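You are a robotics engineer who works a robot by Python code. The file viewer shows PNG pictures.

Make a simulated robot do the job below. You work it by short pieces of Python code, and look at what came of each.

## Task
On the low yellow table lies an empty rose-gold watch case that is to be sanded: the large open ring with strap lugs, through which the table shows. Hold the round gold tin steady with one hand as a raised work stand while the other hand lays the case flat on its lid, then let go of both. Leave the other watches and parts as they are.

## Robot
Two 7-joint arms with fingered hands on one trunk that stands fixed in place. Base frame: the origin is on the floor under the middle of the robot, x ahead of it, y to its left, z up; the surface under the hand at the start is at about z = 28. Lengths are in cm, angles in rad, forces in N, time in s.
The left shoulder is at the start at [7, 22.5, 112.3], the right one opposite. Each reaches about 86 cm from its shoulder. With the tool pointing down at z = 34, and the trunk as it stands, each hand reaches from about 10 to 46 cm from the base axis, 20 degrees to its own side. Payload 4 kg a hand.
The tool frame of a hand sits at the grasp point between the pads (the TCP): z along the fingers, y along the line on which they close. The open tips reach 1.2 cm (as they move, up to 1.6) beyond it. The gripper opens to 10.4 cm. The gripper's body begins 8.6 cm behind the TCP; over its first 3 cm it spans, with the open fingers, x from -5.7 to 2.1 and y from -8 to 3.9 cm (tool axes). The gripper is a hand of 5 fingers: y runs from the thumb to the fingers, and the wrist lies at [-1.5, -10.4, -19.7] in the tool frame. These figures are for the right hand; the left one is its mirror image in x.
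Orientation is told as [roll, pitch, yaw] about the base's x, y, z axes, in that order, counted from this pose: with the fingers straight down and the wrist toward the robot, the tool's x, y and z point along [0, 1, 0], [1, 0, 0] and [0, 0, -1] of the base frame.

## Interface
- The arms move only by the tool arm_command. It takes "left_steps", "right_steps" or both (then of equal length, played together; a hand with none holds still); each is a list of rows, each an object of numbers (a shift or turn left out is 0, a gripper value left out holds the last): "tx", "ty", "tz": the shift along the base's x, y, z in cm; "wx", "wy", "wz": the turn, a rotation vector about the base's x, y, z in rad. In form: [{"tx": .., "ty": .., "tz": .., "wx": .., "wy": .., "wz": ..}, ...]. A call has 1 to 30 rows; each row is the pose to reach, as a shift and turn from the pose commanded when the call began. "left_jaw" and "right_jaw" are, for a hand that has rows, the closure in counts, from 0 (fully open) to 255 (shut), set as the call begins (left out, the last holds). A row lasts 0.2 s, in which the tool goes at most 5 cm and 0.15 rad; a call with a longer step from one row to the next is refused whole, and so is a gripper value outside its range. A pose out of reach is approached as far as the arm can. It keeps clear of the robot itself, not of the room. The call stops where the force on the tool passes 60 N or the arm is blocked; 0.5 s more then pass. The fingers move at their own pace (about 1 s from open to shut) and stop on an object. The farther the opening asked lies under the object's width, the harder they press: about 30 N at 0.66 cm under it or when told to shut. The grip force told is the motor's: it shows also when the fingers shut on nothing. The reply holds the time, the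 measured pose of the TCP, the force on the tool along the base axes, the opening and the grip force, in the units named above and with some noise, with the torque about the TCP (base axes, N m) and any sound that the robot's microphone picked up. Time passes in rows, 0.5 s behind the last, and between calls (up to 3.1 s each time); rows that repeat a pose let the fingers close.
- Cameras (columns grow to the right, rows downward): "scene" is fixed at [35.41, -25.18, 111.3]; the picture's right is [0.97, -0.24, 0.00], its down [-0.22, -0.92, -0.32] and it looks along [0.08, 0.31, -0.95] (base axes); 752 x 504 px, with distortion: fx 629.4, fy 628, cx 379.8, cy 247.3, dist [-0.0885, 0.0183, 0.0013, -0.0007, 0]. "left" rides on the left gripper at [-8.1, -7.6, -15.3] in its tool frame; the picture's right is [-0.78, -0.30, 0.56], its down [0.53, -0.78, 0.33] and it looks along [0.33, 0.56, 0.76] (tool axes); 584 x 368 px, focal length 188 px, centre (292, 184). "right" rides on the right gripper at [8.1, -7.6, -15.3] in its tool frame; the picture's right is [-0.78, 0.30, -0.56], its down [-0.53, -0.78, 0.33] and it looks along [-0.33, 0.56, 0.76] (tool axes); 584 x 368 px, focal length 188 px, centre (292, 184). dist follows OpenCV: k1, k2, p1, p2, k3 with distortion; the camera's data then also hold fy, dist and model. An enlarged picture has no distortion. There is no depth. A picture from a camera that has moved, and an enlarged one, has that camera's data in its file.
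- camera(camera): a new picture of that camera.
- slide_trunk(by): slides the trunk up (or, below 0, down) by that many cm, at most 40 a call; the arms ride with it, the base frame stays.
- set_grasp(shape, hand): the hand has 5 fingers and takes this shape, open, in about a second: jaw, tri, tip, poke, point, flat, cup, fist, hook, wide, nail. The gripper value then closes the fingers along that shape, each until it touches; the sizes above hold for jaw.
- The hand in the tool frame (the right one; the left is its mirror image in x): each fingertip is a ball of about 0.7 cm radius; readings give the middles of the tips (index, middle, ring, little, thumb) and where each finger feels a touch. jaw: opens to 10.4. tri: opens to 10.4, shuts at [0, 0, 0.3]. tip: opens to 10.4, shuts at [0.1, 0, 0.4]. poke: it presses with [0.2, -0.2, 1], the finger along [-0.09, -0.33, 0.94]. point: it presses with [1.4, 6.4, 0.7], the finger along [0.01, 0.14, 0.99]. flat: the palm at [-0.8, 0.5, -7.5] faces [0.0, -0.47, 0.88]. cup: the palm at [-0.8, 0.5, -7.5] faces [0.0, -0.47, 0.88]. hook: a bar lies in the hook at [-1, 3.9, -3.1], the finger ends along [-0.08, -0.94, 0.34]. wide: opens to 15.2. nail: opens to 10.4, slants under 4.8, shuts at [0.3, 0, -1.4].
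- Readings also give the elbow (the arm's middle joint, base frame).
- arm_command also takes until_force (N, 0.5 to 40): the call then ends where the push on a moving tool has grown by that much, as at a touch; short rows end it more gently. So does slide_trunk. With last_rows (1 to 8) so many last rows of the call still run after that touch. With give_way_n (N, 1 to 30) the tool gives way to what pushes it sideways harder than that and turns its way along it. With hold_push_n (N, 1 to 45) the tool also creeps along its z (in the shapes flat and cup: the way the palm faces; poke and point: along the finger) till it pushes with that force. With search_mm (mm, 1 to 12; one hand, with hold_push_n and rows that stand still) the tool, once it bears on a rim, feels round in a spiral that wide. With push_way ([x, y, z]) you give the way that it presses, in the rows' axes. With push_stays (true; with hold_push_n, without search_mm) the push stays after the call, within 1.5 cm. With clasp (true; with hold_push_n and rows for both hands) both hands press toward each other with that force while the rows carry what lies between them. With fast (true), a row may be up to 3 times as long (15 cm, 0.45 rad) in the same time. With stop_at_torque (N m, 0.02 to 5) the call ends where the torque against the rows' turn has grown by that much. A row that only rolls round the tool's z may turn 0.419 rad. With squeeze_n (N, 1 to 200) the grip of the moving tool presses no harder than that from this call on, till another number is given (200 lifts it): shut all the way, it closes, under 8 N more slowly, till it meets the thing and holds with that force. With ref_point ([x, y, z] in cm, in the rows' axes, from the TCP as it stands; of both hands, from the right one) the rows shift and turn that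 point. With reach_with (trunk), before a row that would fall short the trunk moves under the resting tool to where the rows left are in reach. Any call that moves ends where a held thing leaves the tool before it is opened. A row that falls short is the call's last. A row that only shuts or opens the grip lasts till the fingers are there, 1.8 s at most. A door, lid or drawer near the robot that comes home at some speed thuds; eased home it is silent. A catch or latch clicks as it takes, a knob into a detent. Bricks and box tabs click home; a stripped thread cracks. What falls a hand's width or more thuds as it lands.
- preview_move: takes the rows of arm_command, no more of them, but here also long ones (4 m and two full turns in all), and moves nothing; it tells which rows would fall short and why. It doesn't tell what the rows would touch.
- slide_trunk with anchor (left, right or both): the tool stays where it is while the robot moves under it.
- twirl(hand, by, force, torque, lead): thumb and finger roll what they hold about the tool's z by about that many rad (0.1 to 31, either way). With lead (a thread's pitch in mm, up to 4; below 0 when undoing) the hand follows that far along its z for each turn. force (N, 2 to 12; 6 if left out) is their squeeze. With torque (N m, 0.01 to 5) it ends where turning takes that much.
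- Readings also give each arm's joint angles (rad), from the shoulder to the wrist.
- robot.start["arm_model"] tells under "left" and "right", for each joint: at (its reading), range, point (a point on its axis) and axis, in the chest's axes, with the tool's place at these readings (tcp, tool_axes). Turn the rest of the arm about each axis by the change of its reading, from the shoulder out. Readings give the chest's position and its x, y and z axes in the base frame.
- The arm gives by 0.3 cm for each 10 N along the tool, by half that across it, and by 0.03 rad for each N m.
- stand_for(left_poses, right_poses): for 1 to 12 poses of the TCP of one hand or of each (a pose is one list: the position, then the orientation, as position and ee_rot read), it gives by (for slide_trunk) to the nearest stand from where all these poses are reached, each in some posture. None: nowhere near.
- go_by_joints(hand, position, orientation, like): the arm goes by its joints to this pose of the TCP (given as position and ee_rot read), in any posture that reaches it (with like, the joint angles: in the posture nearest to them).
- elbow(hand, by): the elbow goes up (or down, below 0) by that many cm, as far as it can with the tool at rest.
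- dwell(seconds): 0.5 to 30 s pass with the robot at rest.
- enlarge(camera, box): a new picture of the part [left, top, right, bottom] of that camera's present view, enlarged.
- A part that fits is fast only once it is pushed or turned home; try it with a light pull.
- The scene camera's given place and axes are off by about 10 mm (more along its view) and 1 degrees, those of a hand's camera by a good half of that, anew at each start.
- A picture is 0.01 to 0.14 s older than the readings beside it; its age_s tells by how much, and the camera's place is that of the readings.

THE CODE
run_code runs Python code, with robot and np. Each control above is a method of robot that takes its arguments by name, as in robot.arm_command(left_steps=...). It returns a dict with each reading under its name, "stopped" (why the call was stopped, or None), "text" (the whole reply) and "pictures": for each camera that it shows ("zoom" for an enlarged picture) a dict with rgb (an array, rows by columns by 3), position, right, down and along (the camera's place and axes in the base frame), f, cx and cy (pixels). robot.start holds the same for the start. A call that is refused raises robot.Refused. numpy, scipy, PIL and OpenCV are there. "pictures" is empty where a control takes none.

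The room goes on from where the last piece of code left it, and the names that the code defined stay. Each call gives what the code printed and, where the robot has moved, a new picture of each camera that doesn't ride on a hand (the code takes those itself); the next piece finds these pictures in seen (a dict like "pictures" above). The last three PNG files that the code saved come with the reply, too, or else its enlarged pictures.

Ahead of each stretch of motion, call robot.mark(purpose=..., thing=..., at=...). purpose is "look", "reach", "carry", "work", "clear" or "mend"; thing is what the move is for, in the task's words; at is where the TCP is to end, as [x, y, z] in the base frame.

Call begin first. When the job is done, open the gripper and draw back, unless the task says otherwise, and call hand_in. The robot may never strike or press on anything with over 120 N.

Request:
begin()

```text
The code runs in /workdir/runs/start0.
time_s: 0.0
left_position: [42.69, 11.13, 50.77]
left_ee_rot: [0.0, 0.0, -0.001]
left_force: [-0.2, 0.3, -0.5]
left_torque: [0.0, 0.02, 0.03]
left_opening: 10.35
left_grip_force: 0.0
left_shape: jaw
left_fingertips: [[-0.62, 5.77, 0.34], [1.1, 5.92, 0.4], [2.8, 6.01, 0.03], [4.31, 5.71, -1.86], [0.0, -5.92, 0.15]]
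left_joint angles: [-0.035, 0.234, -0.62, 1.491, -0.302, -0.829, 0.833]
left_elbow: [7.51, 29.1, 79.98]
right_position: [34.81, -27.07, 56.6]
right_ee_rot: [0.0, 0.0, 0.002]
right_force: [-0.1, -0.7, 0.1]
right_torque: [-0.03, 0.0, -0.01]
right_opening: 10.37
right_grip_force: 0.1
right_shape: jaw
right_fingertips: [[0.57, 5.8, 0.31], [-1.11, 5.88, 0.36], [-2.75, 5.9, -0.04], [-4.32, 5.65, -1.9], [0.0, -5.86, 0.14]]
right_joint angles: [-0.284, 0.813, -0.576, 1.902, -0.106, -0.759, 1.031]
right_elbow: [2.13, -45.65, 89.18]
trunk travel left (down, up): [-61.8, 32.2]
chest position: [-0.01, 0.07, 112.13]
chest axes: [[1.0, 0.0002, -0.0001], [-0.0002, 1.0, 0.0001], [0.0001, -0.0001, 1.0]]
at 0 s; pictures: scene
```

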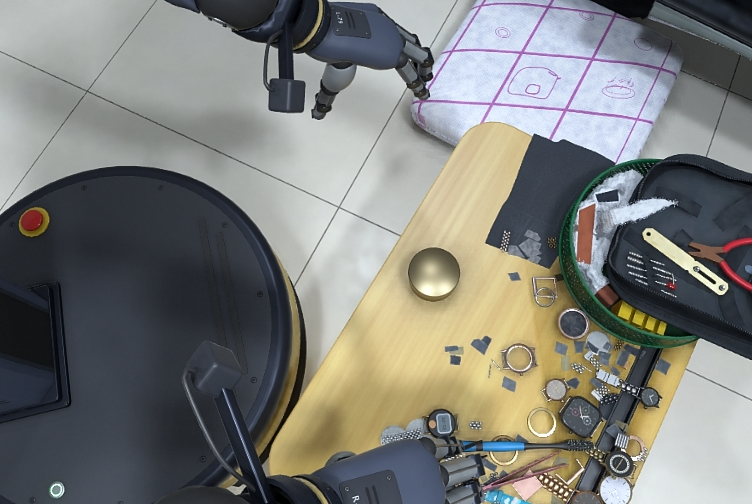

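```python
from PIL import Image
import json
print(robot.start.keys())
p=robot.start['pictures']['scene']
print({k:(v if k!='rgb' else v.shape) for k,v in p.items()})
def save(p,name,s=1):
    im=Image.fromarray(np.asarray(p['rgb']).astype(np.uint8))
    if s!=1: im=im.resize((int(im.width*s),int(im.height*s)),Image.LANCZOS)
    im.save(name)
z1=robot.enlarge(camera='scene',box=[390,225,630,465])['pictures']['zoom']
print({k:(v if k!='rgb' else v.shape) for k,v in z1.items()})
save(z1,'z1.png')
L=robot.camera(camera='left')['pictures']['left']; R=robot.camera(camera='right')['pictures']['right']
save(L,'L.png',2); save(R,'R.png',2)
for q in (L,R): print({k:(v if k!='rgb' else v.shape) for k,v in q.items()})
print(robot.start['arm_model'])
```

```text
dict_keys(['stopped', 'text', 'time_s', 'left_position', 'left_ee_rot', 'left_force', 'left_torque', 'left_opening', 'left_grip_force', 'left_shape', 'left_fingertips', 'left_joint angles', 'left_elbow', 'right_position', 'right_ee_rot', 'right_force', 'right_torque', 'right_opening', 'right_grip_force', 'right_shape', 'right_fingertips', 'right_joint angles', 'right_elbow', 'trunk travel left (down, up)', 'chest position', 'chest axes', 'pictures', 'arm_model'])
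{'position': array([ 35.41, -25.18, 111.3 ]), 'right': array([ 0.9717, -0.2361,  0.    ]), 'down': array([-0.2238, -0.9208, -0.3194]), 'along': array([ 0.0754,  0.3104, -0.9476]), 'f': 629.4, 'cx': 379.8, 'cy': 247.3, 'fy': 628.0, 'dist': array([-0.0885,  0.0183,  0.0013, -0.0007,  0.    ]), 'model': 'radial', 'age_s': 0.071, 'rgb': (504, 752, 3)}
{'position': array([ 35.41, -25.18, 111.3 ]), 'right': array([ 0.9717, -0.2361,  0.    ]), 'down': array([-0.2238, -0.9208, -0.3194]), 'along': array([ 0.0754,  0.3104, -0.9476]), 'f': 1287.6, 'cx': 103.1, 'cy': 46.7, 'age_s': 0.071, 'rgb': (503, 752, 3)}
{'position': array([35.1 ,  3.12, 66.05]), 'right': array([-0.2956, -0.7763, -0.5567]), 'down': array([-0.7771,  0.5344, -0.3325]), 'along': array([ 0.5556,  0.3343, -0.7612]), 'f': 188.2, 'cx': 292.0, 'cy': 184.0, 'age_s': 0.023, 'rgb': (368, 584, 3)}
{'position': array([ 27.13, -18.83,  71.64]), 'right': array([ 0.298, -0.776,  0.556]), 'down': array([-0.7764, -0.5358, -0.3316]), 'along': array([ 0.5553, -0.3329, -0.7621]), 'f': 188.2, 'cx': 292.0, 'cy': 184.0, 'age_s': 0.023, 'rgb': (368, 584, 3)}
{'left': {'at': [-0.03491, 0.23422, -0.61994, 1.48981, -0.30159, -0.82851, 0.83182], 'range': [[-1.15192, 2.96706], [-0.40143, 2.56563], [-2.56563, 2.56563], [0.03491, 2.51327], [-2.86234, 2.86234], [-2.00713, 2.00713], [-3.00197, 3.00197]], 'point': [[6.99, 15.51, 0.01], [6.99, 22.51, 0.01], [6.66, 24.81, -9.62], [7.49, 29.04, -32.4], [15.26, 24.19, -36.71], [32.19, 12.71, -41.79], [35.5, 12.71, -46.19]], 'axis': [[0.0, -1.0, 0.0001], [0.9994, 0.0, -0.0349], [0.0339, -0.232, 0.9721], [-0.5872, -0.7917, -0.1685], [-0.8033, 0.5445, 0.2413], [-0.5902, -0.6737, -0.4448], [-0.6017, -0.0001, 0.7987]], 'slides': [False, False, False, False, False, False, False], 'tcp': [42.64, 11.21, -61.52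], 'tool_axes': [[-0.0003, 1.0, -0.0001], [1.0, 0.0003, -0.0001], [-0.0001, -0.0001, -1.0]]}, 'right': {'at': [-0.28501, 0.8128, -0.57666, 1.90241, -0.10612, -0.75835, 1.03079], 'range': [[-1.15192, 2.96706], [-0.40143, 2.56563], [-2.56563, 2.56563], [0.03491, 2.51327], [-2.86234, 2.86234], [-2.00713, 2.00713], [-3.00197, 3.00197]], 'point': [[6.99, -15.49, 0.01], [6.99, -22.49, 0.01], [5.08, -29.68, -6.52], [2.0, -45.71, -22.99], [9.22, -40.98, -28.28], [24.36, -28.52, -36.03], [27.67, -28.52, -40.42]], 'axis': [[0.0, -1.0, 0.0001], [-0.9597, 0.0, 0.281], [-0.1932, -0.7263, -0.6597], [0.6943, -0.5763, 0.4311], [0.7184, 0.5908, -0.3673], [0.6858, -0.5132, 0.516], [0.6016, 0.0007, -0.7988]], 'slides': [False, False, False, False, False, False, False], 'tcp': [34.8, -27.01, -55.75], 'tool_axes': [[-0.0014, 1.0, -0.0002], [1.0, 0.0014, -0.0003], [-0.0003, -0.0002, -1.0]]}}
at 0 s; pictures: z1.png, L.png, R.png
```

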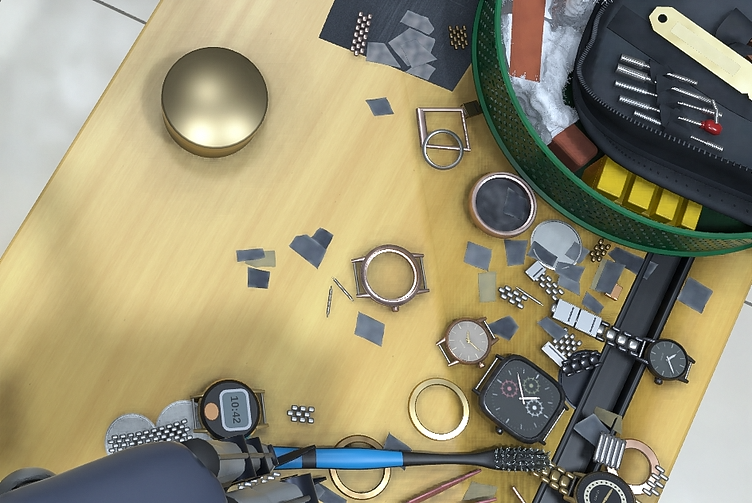

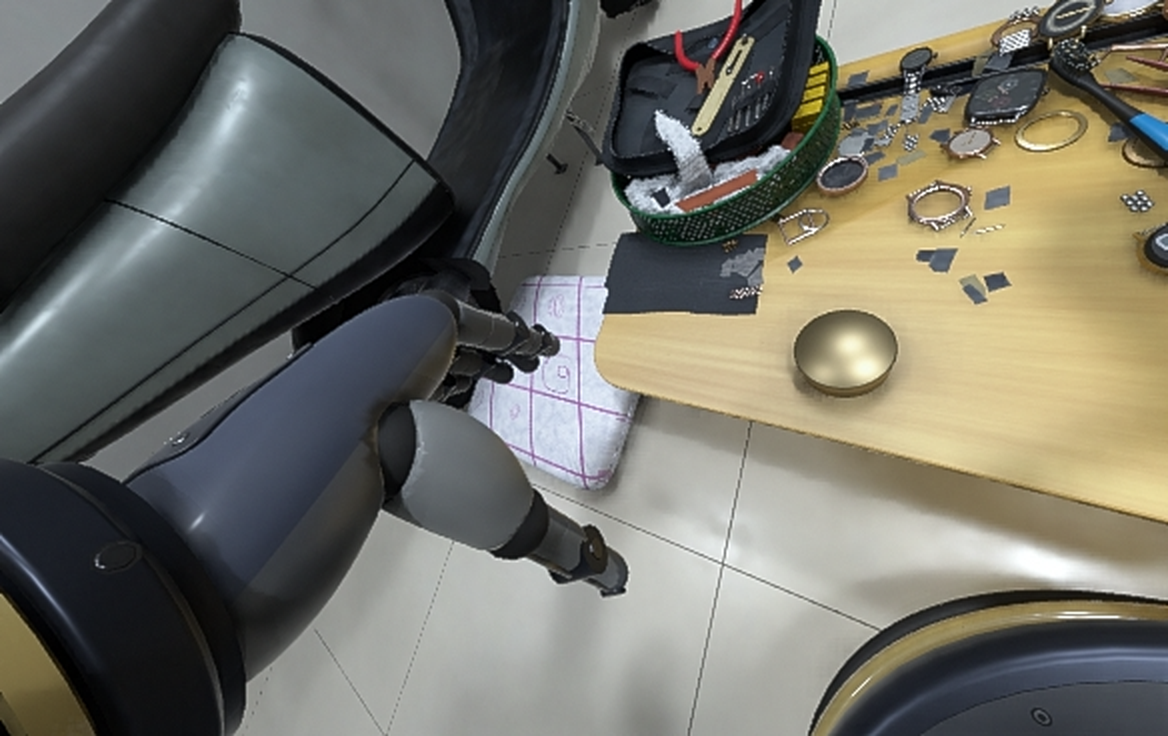

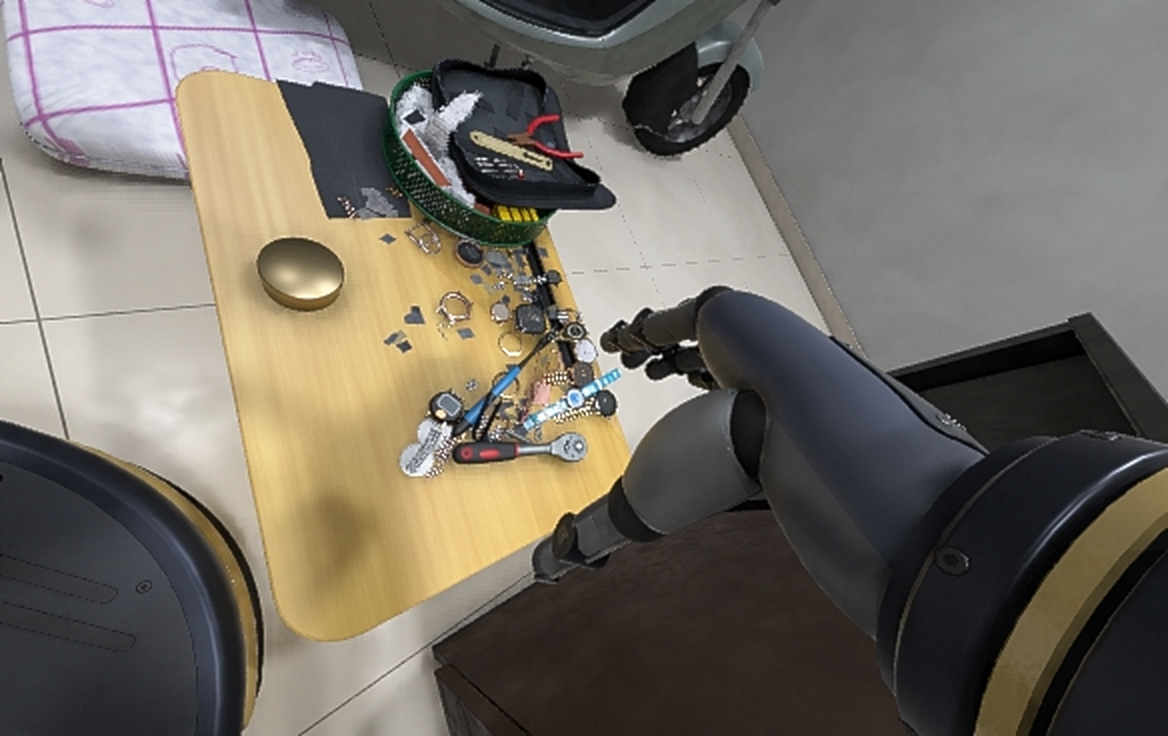

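```python
zs_case=robot.enlarge(camera='scene',box=[475,328,565,388])['pictures']['zoom']; save(zs_case,'a.png')
zs_tin=robot.enlarge(camera='scene',box=[374,233,494,313])['pictures']['zoom']; save(zs_tin,'b.png')
zl_case=robot.enlarge(camera='left',box=[430,76,510,126])['pictures']['zoom']; save(zl_case,'c.png')
for q in (zs_case,zs_tin,zl_case): print({k:(v if k!='rgb' else v.shape) for k,v in q.items()})
```

```text
{'position': array([ 35.41, -25.18, 111.3 ]), 'right': array([ 0.9717, -0.2361,  0.    ]), 'down': array([-0.2238, -0.9208, -0.3194]), 'along': array([ 0.0754,  0.3104, -0.9476]), 'f': 5146.9, 'cx': -781.5, 'cy': -663.0, 'age_s': 0.071, 'rgb': (503, 752, 3)}
{'position': array([ 35.41, -25.18, 111.3 ]), 'right': array([ 0.9717, -0.2361,  0.    ]), 'down': array([-0.2238, -0.9208, -0.3194]), 'along': array([ 0.0754,  0.3104, -0.9476]), 'f': 3929.7, 'cx': 36.2, 'cy': 90.3, 'age_s': 0.071, 'rgb': (503, 752, 3)}
{'position': array([35.1 ,  3.12, 66.05]), 'right': array([-0.2956, -0.7763, -0.5567]), 'down': array([-0.7771,  0.5344, -0.3325]), 'along': array([ 0.5556,  0.3343, -0.7612]), 'f': 1374.1, 'cx': -1007.4, 'cy': 789.9, 'age_s': 0.023, 'rgb': (368, 584, 3)}
at 0 s; pictures: a.png, b.png, c.png
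```

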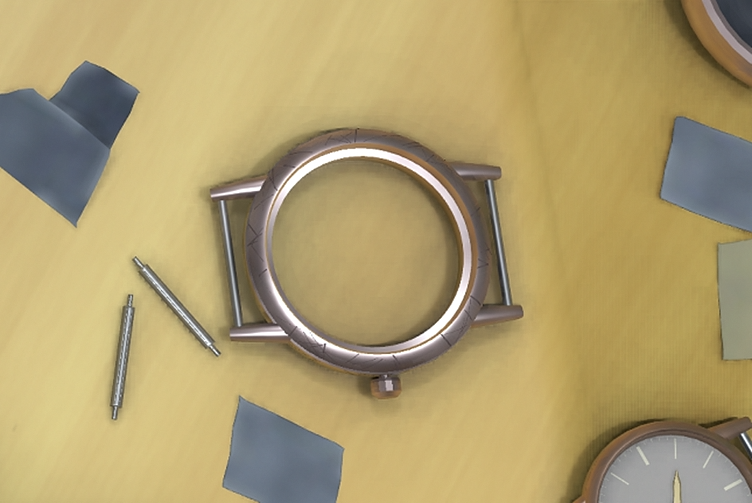

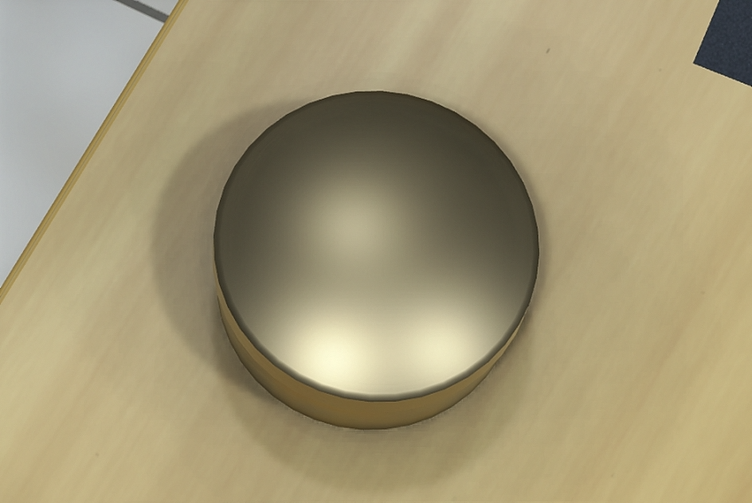

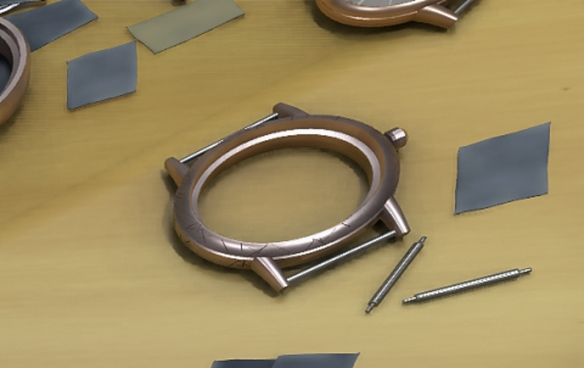

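```python
zl_tin=robot.enlarge(camera='left',box=[375,145,471,205])['pictures']['zoom']; save(zl_tin,'a.png')
zr_tin=robot.enlarge(camera='right',box=[102,107,198,167])['pictures']['zoom']; save(zr_tin,'b.png')
zr_case=robot.enlarge(camera='right',box=[187,128,267,178])['pictures']['zoom']; save(zr_case,'c.png')
for q in (zl_tin,zr_tin,zr_case): print({k:(v if k!='rgb' else v.shape) for k,v in q.items()})
```

```text
{'position': array([35.1 ,  3.12, 66.05]), 'right': array([-0.2956, -0.7763, -0.5567]), 'down': array([-0.7771,  0.5344, -0.3325]), 'along': array([ 0.5556,  0.3343, -0.7612]), 'f': 1145.1, 'cx': -504.9, 'cy': 238.8, 'age_s': 0.023, 'rgb': (368, 584, 3)}
{'position': array([ 27.13, -18.83,  71.64]), 'right': array([ 0.298, -0.776,  0.556]), 'down': array([-0.7764, -0.5358, -0.3316]), 'along': array([ 0.5553, -0.3329, -0.7621]), 'f': 1145.1, 'cx': 1155.8, 'cy': 469.9, 'age_s': 0.023, 'rgb': (368, 584, 3)}
{'position': array([ 27.13, -18.83,  71.64]), 'right': array([ 0.298, -0.776,  0.556]), 'down': array([-0.7764, -0.5358, -0.3316]), 'along': array([ 0.5553, -0.3329, -0.7621]), 'f': 1374.1, 'cx': 766.5, 'cy': 410.3, 'age_s': 0.023, 'rgb': (368, 584, 3)}
at 0 s; pictures: a.png, b.png, c.png
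```

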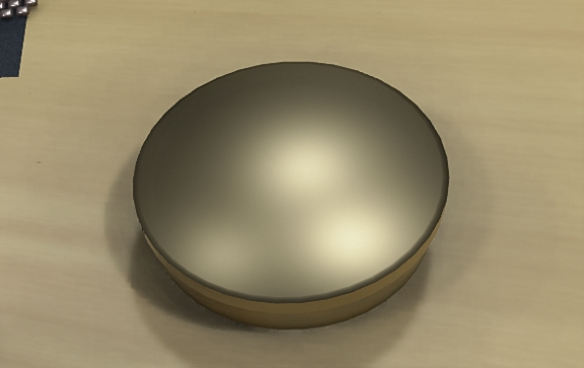

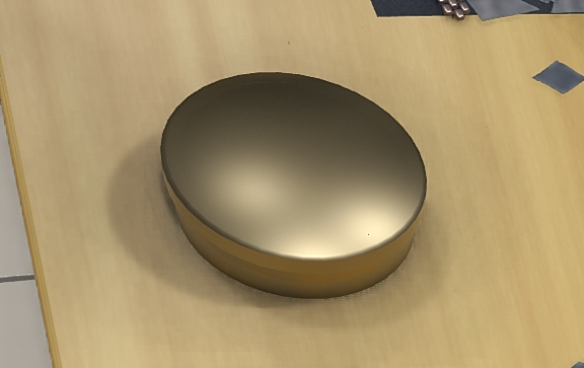

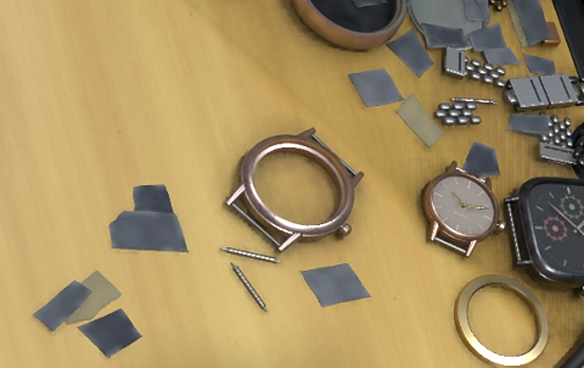

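```python
def ray(p,u,v):
    d=p['along']+p['right']*(u-p['cx'])/p['f']+p['down']*(v-p['cy'])/p.get('fy',p['f'])
    return np.array(p['position'],float), d/np.linalg.norm(d)
def tri(obs):
    A=np.zeros((3,3));b=np.zeros(3);rs=[]
    for p,uv in obs:
        o,d=ray(p,*uv);M=np.eye(3)-np.outer(d,d);A+=M;b+=M@o;rs.append((o,M))
    X=np.linalg.solve(A,b)
    return X,[round(float(np.linalg.norm(M@(X-o))),2) for o,M in rs]
def onz(p,uv,z):
    o,d=ray(p,*uv);return o+d*(z-o[2])/d[2]
def proj(p,X):
    d=np.asarray(X,float)-p['position'];z=d@p['along']
    return np.stack([p['cx']+p['f']*(d@p['right'])/z,p['cy']+p['f']*(d@p['down'])/z],-1)
np.set_printoptions(precision=2,suppress=True)
F={'A':[(213,194),(283,288),(228,203)],'B':[(232,335),(405,232),(281,250)],'C':[(500,172),(169,163),(313,130)],'D':[(521,312),(279,108),(361,175)],
'crown':[(386,388),(399,136),(345,230)],'s1':[(240,396),(455,214),(301,271)],'s2':[(343,447),(458,148),(348,263)],'s3':[(223,487),(548,195),(323,307)],
'b1':[(135,258),(367,311),(220,248)],'b2':[(219,355),(425,237),(280,262)],'b3':[(131,295),(403,303),(231,263)],'b4':[(114,420),(533,269),(267,311)],
'ctr':[(367,250),(287,190),(297,184)]}
for k,v in F.items():
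    o=list(zip((zs_case,zl_case,zr_case),v))
    print(k,*tri(o),'| hands',*tri(o[1:]))
o=[(zs_tin,(376,245)),(zl_tin,(291,178)),(zr_tin,(294,164))]
print('tin',*tri(o),*tri(o[1:]))
```

```text
A [ 53.87 -16.21  27.5 ] [0.57, 0.27, 0.34] | hands [ 53.6  -16.38  27.54] [0.1, 0.1]
B [ 53.44 -18.49  27.58] [0.61, 0.27, 0.39] | hands [ 53.17 -18.67  27.58] [0.13, 0.13]
C [ 58.54 -17.02  27.45] [0.59, 0.27, 0.39] | hands [ 58.27 -17.21  27.46] [0.15, 0.15]
D [ 58.09 -19.27  27.52] [0.64, 0.28, 0.44] | hands [ 57.81 -19.47  27.52] [0.18, 0.18]
crown [ 55.51 -19.9   27.81] [0.63, 0.28, 0.44] | hands [ 55.19 -20.07  27.86] [0.17, 0.17]
s1 [ 53.29 -19.43  27.38] [0.63, 0.28, 0.4] | hands [ 53.   -19.61  27.39] [0.13, 0.13]
s2 [ 54.67 -20.6   27.35] [0.63, 0.27, 0.43] | hands [ 54.4  -20.79  27.33] [0.16, 0.16]
s3 [ 52.58 -20.73  27.31] [0.65, 0.29, 0.4] | hands [ 52.27 -20.89  27.35] [0.12, 0.12]
b1 [ 52.33 -16.87  27.34] [0.59, 0.27, 0.37] | hands [ 52.03 -17.02  27.42] [0.12, 0.12]
b2 [ 53.16 -18.71  27.38] [0.62, 0.28, 0.41] | hands [ 52.85 -18.87  27.44] [0.15, 0.15]
b3 [ 52.09 -17.43  27.3 ] [0.61, 0.28, 0.37] | hands [ 51.77 -17.58  27.37] [0.11, 0.11]
b4 [ 51.18 -19.28  27.45] [0.62, 0.29, 0.38] | hands [ 50.85 -19.42  27.53] [0.11, 0.11]
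ctr [ 55.89 -17.71  27.88] [0.6, 0.3, 0.36] | hands [ 55.53 -17.85  28.01] [0.12, 0.12]
tin [47.64 -4.01 30.51] [0.46, 0.32, 0.22] [47.24 -4.13 30.92] [0.03, 0.03]
at 0 s; pictures: none, as the robot has not moved
```

```python
from scipy.spatial.transform import Rotation as Rot
from scipy.optimize import least_squares
R0=np.array([[0,1,0],[1,0,0],[0,0,-1]],float).T
def Rm(e): return Rot.from_euler('xyz',e).as_matrix()@R0
d2r=np.pi/180
# tin rim points (top outline) and bottom outline
top={'s':(zs_tin,[(214,243),(376,91),(539,243),(376,401),(260,137),(492,135),(262,356),(492,354)]),
     'l':(zl_tin,[(133,185),(297,62),(449,177),(288,302)]),
     'r':(zr_tin,[(161,147),(275,72),(427,182),(318,260)])}
bot={'s':(zs_tin,[(370,430),(270,393),(470,396)]),'l':(zl_tin,[(293,329),(200,303),(380,305)]),'r':(zr_tin,[(320,298),(230,274),(395,272)])}
for k in 'slr':
    p,pts=top[k]
    for z in (29.8,30.3,30.8):
        P=np.array([onz(p,uv,z)[:2] for uv in pts])
        s=least_squares(lambda c:np.linalg.norm(P-c[:2],axis=1)-c[2],[47,-4,3.5])
        Pb=lambda zz:np.array([onz(p,uv,zz)[:2] for uv in bot[k][1]])
        s2=least_squares(lambda zz:np.linalg.norm(Pb(zz[0])-s.x[:2],axis=1)-s.x[2]+0.05,[27.5])
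        print(k,z,s.x,np.abs(s.fun).max().round(2),'bottom z',s2.x)
p=robot.start['pictures']['scene']
print('table edge',[onz(R,(u/2,v/2),27.4) for u,v in [(178,100),(215,300),(270,590),(215,71),(380,97)]])
for a,yl,yr in [(50,0,52),(55,-10,52),(55,10,62),(45,0,52)]:
    lp=[[47.3,-4.1,29.2,-a*d2r,0,yl*d2r],[47.3,0,34,-a*d2r,0,yl*d2r]]
    rp=[[55.6,-17.9,28,0,0,52*d2r],[55.6,-17.9,35,0,0,52*d2r],[47.3,-4.1,31,0,0,yr*d2r],[47.3,-4.1,36,0,0,yr*d2r]]
    print(a,yl,yr,robot.stand_for(left_poses=lp,right_poses=rp)['text'])
```

```text
s 29.8 [48.21 -3.61  3.5 ] 0.07 bottom z [27.06]
s 30.3 [48.14 -3.74  3.48] 0.07 bottom z [27.57]
s 30.8 [48.06 -3.88  3.46] 0.07 bottom z [28.09]
l 29.8 [47.78 -4.16  3.63] 0.01 bottom z [27.04]
l 30.3 [47.6  -4.06  3.58] 0.01 bottom z [27.57]
l 30.8 [47.43 -3.96  3.53] 0.01 bottom z [28.11]
r 29.8 [47.88 -3.88  3.56] 0.01 bottom z [26.97]
r 30.3 [47.63 -4.06  3.52] 0.01 bottom z [27.51]
r 30.8 [47.39 -4.23  3.48] 0.01 bottom z [28.04]
table edge [array([58.05, 15.97, 27.4 ]), array([41.44, -0.22, 27.4 ]), array([ 22.42, -18.88,  27.4 ]), array([64.19, 17.16, 27.4 ]), array([78.24,  6.57, 27.4 ])]
50 0 52 by: -40.0
55 -10 52 by: -40.0
55 10 62 by: -40.0
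45 0 52 by: -40.0
at 0 s; pictures: scene
```

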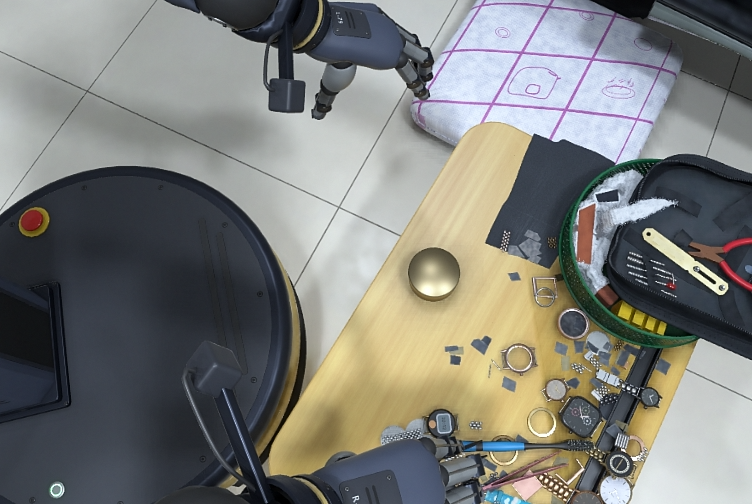

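```python
AM=robot.start['arm_model']
def fk(hand,q,chest=np.array([0,0.07,112.13])):
    m=AM[hand];Rr=np.eye(3);t=np.zeros(3);pts=[]
    for i in range(7):
        ax=np.array(m['axis'][i]);pt=np.array(m['point'][i])
        pts.append(Rr@pt+t+chest)
        Ri=Rot.from_rotvec(ax/np.linalg.norm(ax)*(q[i]-m['at'][i])).as_matrix()
        t=Rr@(pt-Ri@pt)+t;Rr=Rr@Ri
    return Rr@np.array(m['tcp'])+t+chest, Rr@np.array(m['tool_axes']).T, np.array(pts)
def ik(hand,P,Rt,dz,q0,w=0.3):
    lo,hi=np.array(AM[hand]['range']).T
    ch=np.array([0,0.07,112.13+dz])
    def f(q):
        p,r,_=fk(hand,q,ch)
        return np.r_[p-P,30*Rot.from_matrix(r@Rt.T).as_rotvec(),w*(q-q0)]
    s=least_squares(f,np.clip(q0,lo+.06,hi-.06),bounds=(lo+.05,hi-.05))
    return s.x,np.linalg.norm(s.fun[:6]),fk(hand,s.x,ch)[2]
ql=np.array(AM['left']['at']);qr=np.array(AM['right']['at'])
for dz in (-15,-20,-25,-30,-35,-40):
    print('dz',dz)
    for a,yl in [(50,0),(55,-15),(55,10)]:
        q,e,pts=ik('left',np.array([47.6,-4.1,29.2]),Rm([-a*d2r,0,yl*d2r]),dz,ql);print('  L',a,yl,q,round(e,2),'elbow',pts[3],'wrist',pts[5])
    for P,yr in [([55.6,-17.9,28],52),([47.6,-4.1,31],52)]:
        q,e,pts=ik('right',np.array(P),Rm([0,0,yr*d2r]),dz,qr);print('  R',P,q,round(e,2),'elbow',pts[3],'wrist',pts[5])
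for a,yl in [(50,0),(55,-15),(55,10),(40,0)]:
    print(a,yl,robot.stand_for(left_poses=[[47.6,-4.1,29.2,-a*d2r,0,yl*d2r]])['text'])
for P,yr in [([55.6,-17.9,28],52),([47.6,-4.1,31],52),([47.6,-4.1,31],70)]:
    print(P,yr,robot.stand_for(right_poses=[P+[0,0,yr*d2r]])['text'])
```

```text
dz -15
  L 50 0 [ 0.44 -0.12 -0.76  0.14 -0.31  0.52  1.53] 0.65 elbow [22.2  17.31 68.26] wrist [36.84 11.94 41.39]
  L 55 -15 [ 0.51 -0.07 -0.94  0.13 -0.5   0.69  1.79] 3.35 elbow [23.92 18.59 69.02] wrist [39.86 14.74 42.64]
  L 55 10 [ 0.39 -0.15 -0.58  0.14 -0.18  0.55  1.38] 0.85 elbow [20.75 16.67 67.66] wrist [34.04 10.84 40.2 ]
  R [55.6, -17.9, 28] [ 0.65  0.06  0.14  0.14  0.93 -0.64 -1.78] 1.62 elbow [ 28.45 -24.55  72.08] wrist [ 49.02 -26.63  48.89]
  R [47.6, -4.1, 31] [ 0.44  0.24 -1.06  0.93  0.92 -0.42 -0.5 ] 0.04 elbow [ 21.57 -28.52  68.1 ] wrist [ 42.32 -13.23  50.75]
dz -20
  L 50 0 [ 0.35  0.17 -1.08  0.8   0.04  0.16  1.52] 0.02 elbow [19.1  26.29 61.6 ] wrist [37.13 11.97 40.75]
  L 55 -15 [ 0.42 -0.19  0.39  0.36  1.13 -0.86 -1.09] 0.09 elbow [22.03 17.21 63.19] wrist [41.86 15.04 39.38]
  L 55 10 [ 0.2   0.07 -0.77  0.79  0.02  0.2   1.37] 0.02 elbow [15.04 23.51 60.08] wrist [34.34 10.84 39.3 ]
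  R [55.6, -17.9, 28] [ 0.49  0.17 -0.3   0.62  1.05 -0.76 -1.33] 0.05 elbow [ 23.96 -27.38  64.2 ] wrist [ 50.32 -27.03  47.76]
  R [47.6, -4.1, 31] [ 0.46  0.36 -1.12  1.19  0.76 -0.53 -0.21] 0.03 elbow [ 21.9  -32.3   64.34] wrist [ 42.33 -13.24  50.73]
dz -25
  L 50 0 [ 0.32  0.29 -1.07  1.12  0.28 -0.05  1.31] 0.02 elbow [18.11 30.38 56.99] wrist [37.14 11.97 40.74]
  L 55 -15 [ 0.2  -0.15  0.03  0.87  1.16 -0.88 -0.66] 0.03 elbow [15.57 17.69 55.59] wrist [41.9  15.04 39.31]
  L 55 10 [ 0.13  0.17 -0.77  1.12  0.15 -0.01  1.26] 0.01 elbow [12.72 26.82 54.85] wrist [34.35 10.84 39.3 ]
  R [55.6, -17.9, 28] [ 0.43  0.32 -0.5   0.95  1.06 -0.82 -1.01] 0.03 elbow [ 21.83 -31.83  59.13] wrist [ 50.33 -27.03  47.74]
  R [47.6, -4.1, 31] [ 0.45  0.42 -1.05  1.4   0.69 -0.68 -0.13] 0.02 elbow [ 21.33 -34.26  59.81] wrist [ 42.33 -13.24  50.73]
dz -30
  L 50 0 [ 0.25  0.34 -0.94  1.36  0.45 -0.24  1.07] 0.01 elbow [16.02 31.92 51.73] wrist [37.14 11.97 40.74]
  L 55 -15 [ 0.13 -0.06 -0.17  1.16  1.14 -0.86 -0.36] 0.02 elbow [13.14 20.43 49.72] wrist [41.9  15.04 39.3 ]
  L 55 10 [ 0.07  0.21 -0.71  1.37  0.22 -0.19  1.16] 0.01 elbow [10.83 28.21 49.79] wrist [34.35 10.84 39.29]
  R [55.6, -17.9, 28] [ 0.43  0.43 -0.58  1.17  1.05 -0.88 -0.8 ] 0.02 elbow [ 21.29 -35.17  55.19] wrist [ 50.34 -27.04  47.73]
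  R [47.6, -4.1, 31] [ 0.45  0.46 -0.99  1.57  0.67 -0.83 -0.08] 0.01 elbow [ 21.2  -35.55  55.33] wrist [ 42.34 -13.25  50.72]
dz -35
  L 50 0 [ 0.16  0.32 -0.76  1.55  0.5  -0.44  0.92] 0.01 elbow [13.62 31.56 46.02] wrist [37.14 11.97 40.74]
  L 55 -15 [ 0.11  0.05 -0.31  1.37  1.11 -0.84 -0.09] 0.02 elbow [12.56 23.76 44.57] wrist [41.9  15.04 39.3 ]
  L 55 10 [ 0.02  0.22 -0.64  1.57  0.25 -0.37  1.1 ] 0.01 elbow [ 9.35 28.47 44.69] wrist [34.35 10.84 39.29]
  R [55.6, -17.9, 28] [ 0.45  0.51 -0.61  1.34  1.03 -0.96 -0.65] 0.02 elbow [ 21.33 -37.54  51.47] wrist [ 50.34 -27.04  47.73]
  R [47.6, -4.1, 31] [ 0.47  0.48 -0.93  1.71  0.68 -0.97 -0.03] 0.01 elbow [ 21.59 -36.37  50.96] wrist [ 42.34 -13.25  50.72]
dz -40
  L 50 0 [ 0.12  0.29 -0.65  1.72  0.49 -0.62  0.89] 0.01 elbow [12.4  30.75 40.56] wrist [37.14 11.97 40.73]
  L 55 -15 [ 0.13  0.15 -0.41  1.55  1.05 -0.84  0.15] 0.01 elbow [13.15 26.78 39.93] wrist [41.9  15.04 39.3 ]
  L 55 10 [-0.    0.2  -0.58  1.74  0.26 -0.53  1.07] 0.0 elbow [ 8.53 28.11 39.58] wrist [34.35 10.84 39.29]
  R [55.6, -17.9, 28] [ 0.49  0.57 -0.6   1.48  1.03 -1.05 -0.54] 0.02 elbow [ 21.74 -39.18  47.75] wrist [ 50.34 -27.04  47.72]
  R [47.6, -4.1, 31] [ 0.5   0.5  -0.88  1.83  0.7  -1.1   0.01] 0.01 elbow [ 22.48 -36.81  46.72] wrist [ 42.34 -13.25  50.72]
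50 0 by: -40.0
55 -15 by: -40.0
55 10 by: -40.0
40 0 by: -30.0
[55.6, -17.9, 28] 52 by: -40.0
[47.6, -4.1, 31] 52 by: -30.0
[47.6, -4.1, 31] 70 by: -30.0
at 0 s; pictures: scene
```

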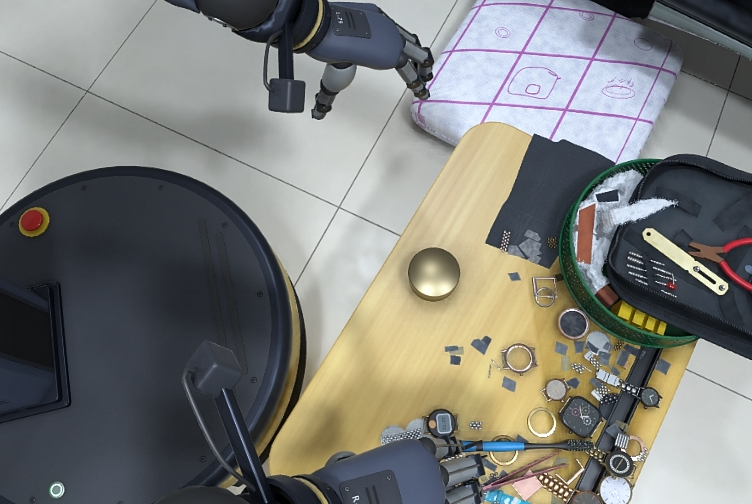

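```python
robot.mark(purpose='reach',thing='rose-gold watch case',at=[55.6,-17.9,28.2])
r=robot.set_grasp(shape='nail',hand='right');print(r['text'])
R2=robot.camera(camera='right')['pictures']['right'];save(R2,'a.png',2)
zh=robot.enlarge(camera='scene',box=[230,0,450,146])['pictures']['zoom'];save(zh,'b.png')
```

```text
time_s: 0.9
left_position: [42.69, 11.11, 50.77]
left_ee_rot: [0.0, 0.0, -0.001]
left_force: [-0.4, -0.2, 0.8]
left_torque: [0.02, 0.0, -0.06]
left_opening: 10.35
left_grip_force: 0.0
left_shape: jaw
left_fingertips: [[-0.62, 5.77, 0.34], [1.1, 5.92, 0.4], [2.8, 6.01, 0.03], [4.31, 5.71, -1.86], [0.0, -5.92, 0.15]]
left_joint angles: [-0.035, 0.234, -0.62, 1.491, -0.302, -0.829, 0.833]
left_elbow: [7.51, 29.1, 79.98]
right_position: [34.8, -27.08, 56.61]
right_ee_rot: [0.0, 0.0, 0.002]
right_force: [0.0, 0.2, 0.2]
right_torque: [-0.01, 0.03, -0.01]
right_opening: 10.33
right_grip_force: 0.0
right_shape: nail
right_fingertips: [[0.0, 5.79, 0.35], [-0.89, -0.27, -4.3], [-2.38, -0.75, -4.96], [-3.67, -0.95, -5.53], [0.0, -5.86, 0.14]]
right_joint angles: [-0.284, 0.813, -0.576, 1.902, -0.106, -0.759, 1.031]
right_elbow: [2.13, -45.65, 89.18]
trunk travel left (down, up): [-61.8, 32.2]
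chest position: [-0.01, 0.07, 112.13]
chest axes: [[1.0, -0.0001, -0.0001], [0.0001, 1.0, 0.0001], [0.0001, -0.0001, 1.0]]
at 1 s; pictures: scene, a.png, b.png
```

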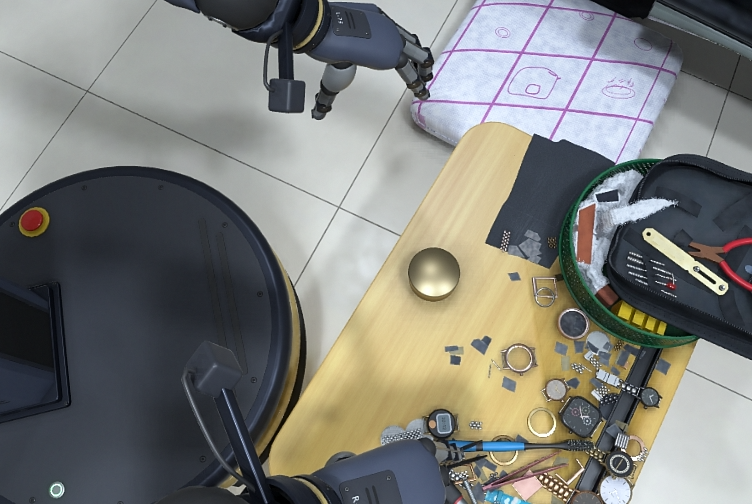

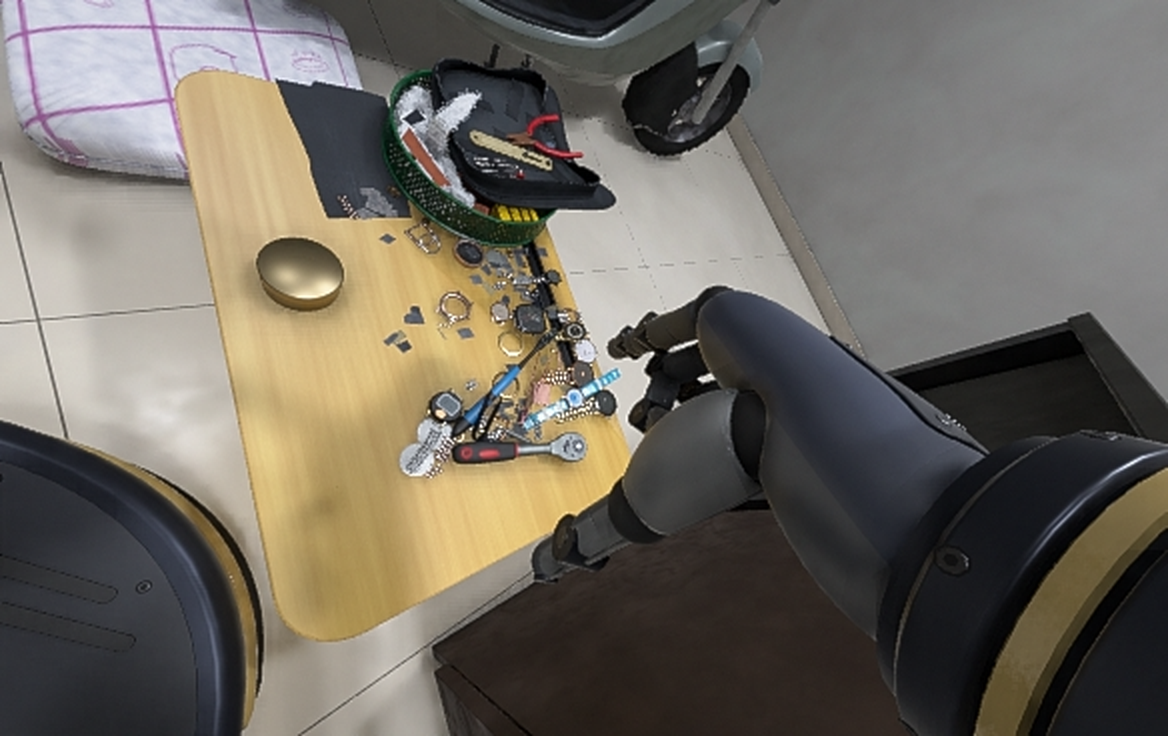

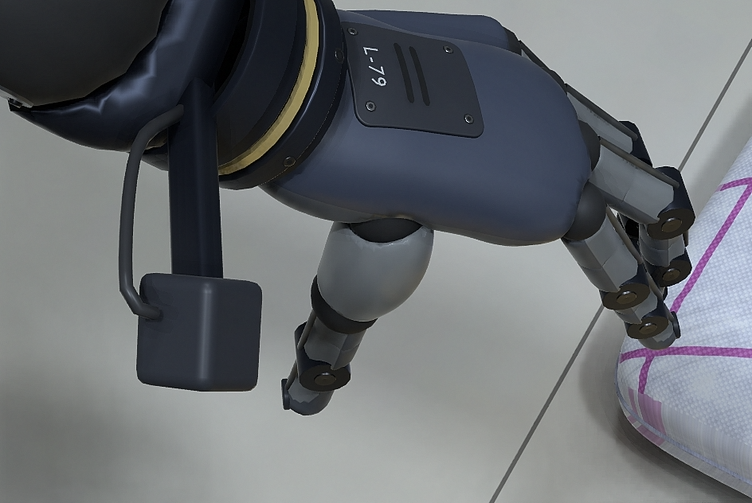

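```python
zf=robot.enlarge(camera='right',box=[250,130,410,300])['pictures']['zoom'];save(zf,'a.png',2)
print({k:(v if k!='rgb' else v.shape) for k,v in zf.items()})
def tool2base(r,h,pts): return np.array(r[h+'_position'])+np.atleast_2d(pts)@Rm(r[h+'_ee_rot']).T
print(proj(zf,tool2base(r,'right',r['right_fingertips']))*2)
print(proj(zh,tool2base(r,'left',r['left_fingertips'])))
zl=robot.enlarge(camera='left',box=[170,130,330,300])['pictures']['zoom'];save(zl,'b.png',2)
print(proj(zl,tool2base(r,'left',r['left_fingertips']))*2)
```

```text
{'position': array([ 27.12, -18.84,  71.64]), 'right': array([ 0.3 , -0.78,  0.56]), 'down': array([-0.78, -0.54, -0.33]), 'along': array([ 0.56, -0.33, -0.76]), 'f': 407.5, 'cx': 209.7, 'cy': 116.9, 'age_s': 0.021, 'rgb': (368, 584, 3)}
[[487.63 198.26]
 [595.92 376.76]
 [673.87 430.72]
 [744.48 467.94]
 [339.9  661.25]]
[[639.43 352.05]
 [630.62 308.59]
 [621.02 259.3 ]
 [603.55 189.5 ]
 [290.54 406.  ]]
[[728.99 187.29]
 [681.33 218.52]
 [627.13 244.26]
 [539.96 260.21]
 [865.58 664.57]]
at 1 s; pictures: a.png, b.png
```

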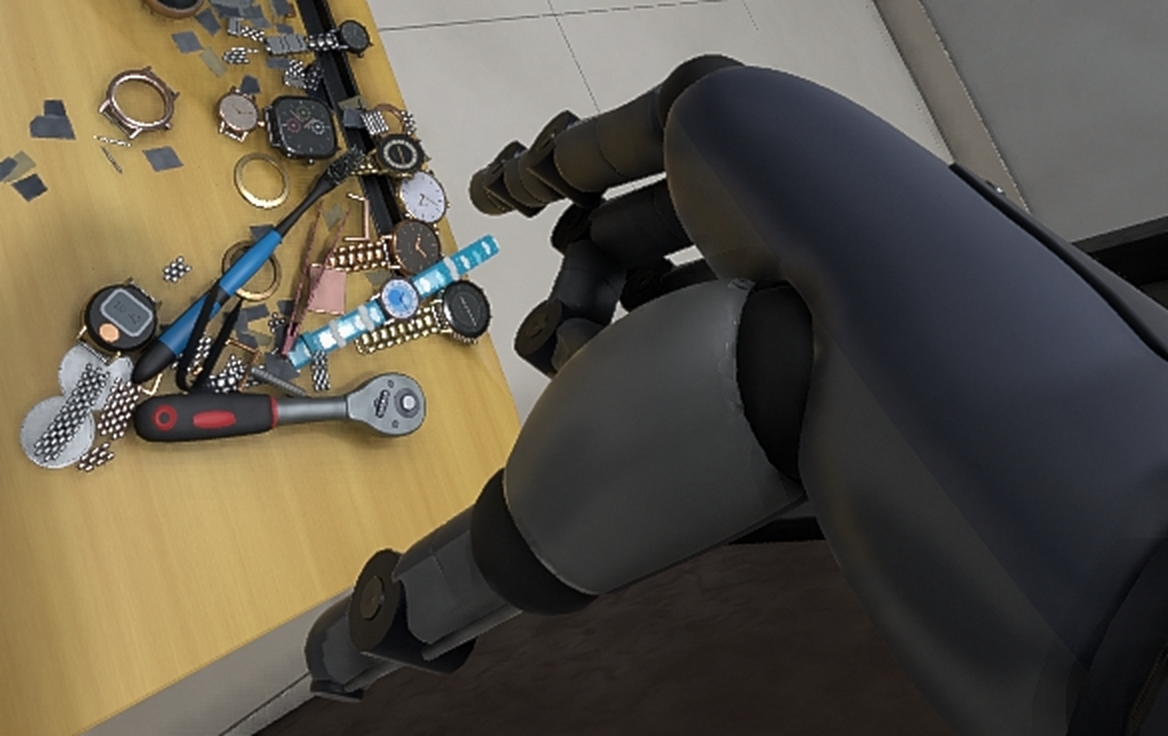

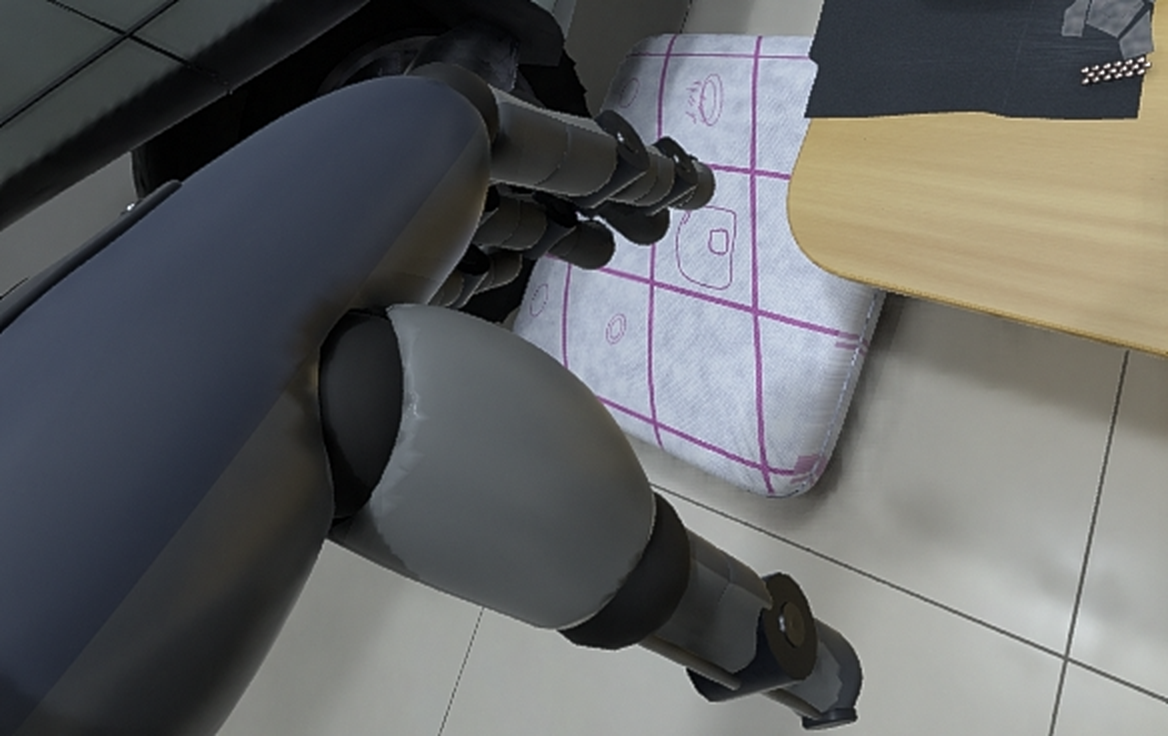

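```python
def intool(p,r,h,uv,x):
    o,d=ray(p,*uv);Rt=Rm(r[h+'_ee_rot']);o=Rt.T@(o-np.array(r[h+'_position']));d=Rt.T@d
    return o+d*(x-o[0])/d[0]
for n,uv,xs in [('mid PIP',(572,225),(-0.2,-1)),('mid DIP',(538,335),(-0.2,-0.9)),('ring PIP',(640,290),(-1.9,-2.5)),('idx PIP',(548,150),(1.1,0.6)),('idx DIP',(505,178),(0.9,0.3)),('idx MCP',(705,100),(1.0,)),('thumb IP',(375,600),(0.8,)),('thumb MCP',(535,540),(0.3,)),('thumb CMC',(780,390),(0.7,))]:
    print(n,[intool(zf,r,'right',np.array(uv)/2,x) for x in xs])
# left-hand knuckles by two views
for n,a,b in [('idx PIP',(625,292),(622,148)),('idx DIP',(650,324),(680,168)),('idx tip',(658,332),(693,185)),('thumb IP',(326,376),(790,625)),('thumb tip',(308,396),(828,680)),('thumbMCP',(345,305),(630,570)),('idx MCP',(580,210),(450,110))]:
    X,e=tri([(zh,a),(zl,np.array(b)/2)]);print(n,Rm(r['left_ee_rot']).T@(X-r['left_position']),e)
```

```text
mid PIP [array([-0.2 ,  3.36, -3.36]), array([-1.  ,  4.41, -2.26])]
mid DIP [array([-0.2 ,  0.58, -3.15]), array([-0.9 ,  1.26, -2.16])]
ring PIP [array([-1.9 ,  2.48, -3.95]), array([-2.5 ,  3.08, -3.3 ])]
idx PIP [array([ 1.1 ,  4.46, -3.64]), array([ 0.6 ,  5.3 , -2.85])]
idx DIP [array([ 0.9 ,  4.72, -1.84]), array([ 0.3 ,  5.73, -0.76])]
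idx MCP [array([ 1.  ,  3.32, -7.87])]
thumb IP [array([ 0.8 , -5.02, -1.84])]
thumb MCP [array([ 0.3 , -3.91, -5.07])]
thumb CMC [array([ 0.7 , -2.47, -9.42])]
idx PIP [-0.57  5.03 -3.7 ] [0.19, 0.19]
idx DIP [-0.24  6.13 -0.92] [0.15, 0.15]
idx tip [0.27 6.63 0.48] [0.18, 0.18]
thumb IP [ 2.01 -4.47  1.67] [0.21, 0.21]
thumb tip [ 6.17 -4.93  9.69] [0.18, 0.18]
thumbMCP [ 0.26 -3.87 -5.09] [0.34, 0.34]
idx MCP [-0.46  3.41 -8.31] [0.19, 0.19]
at 1 s; pictures: none, as the robot has not moved
```

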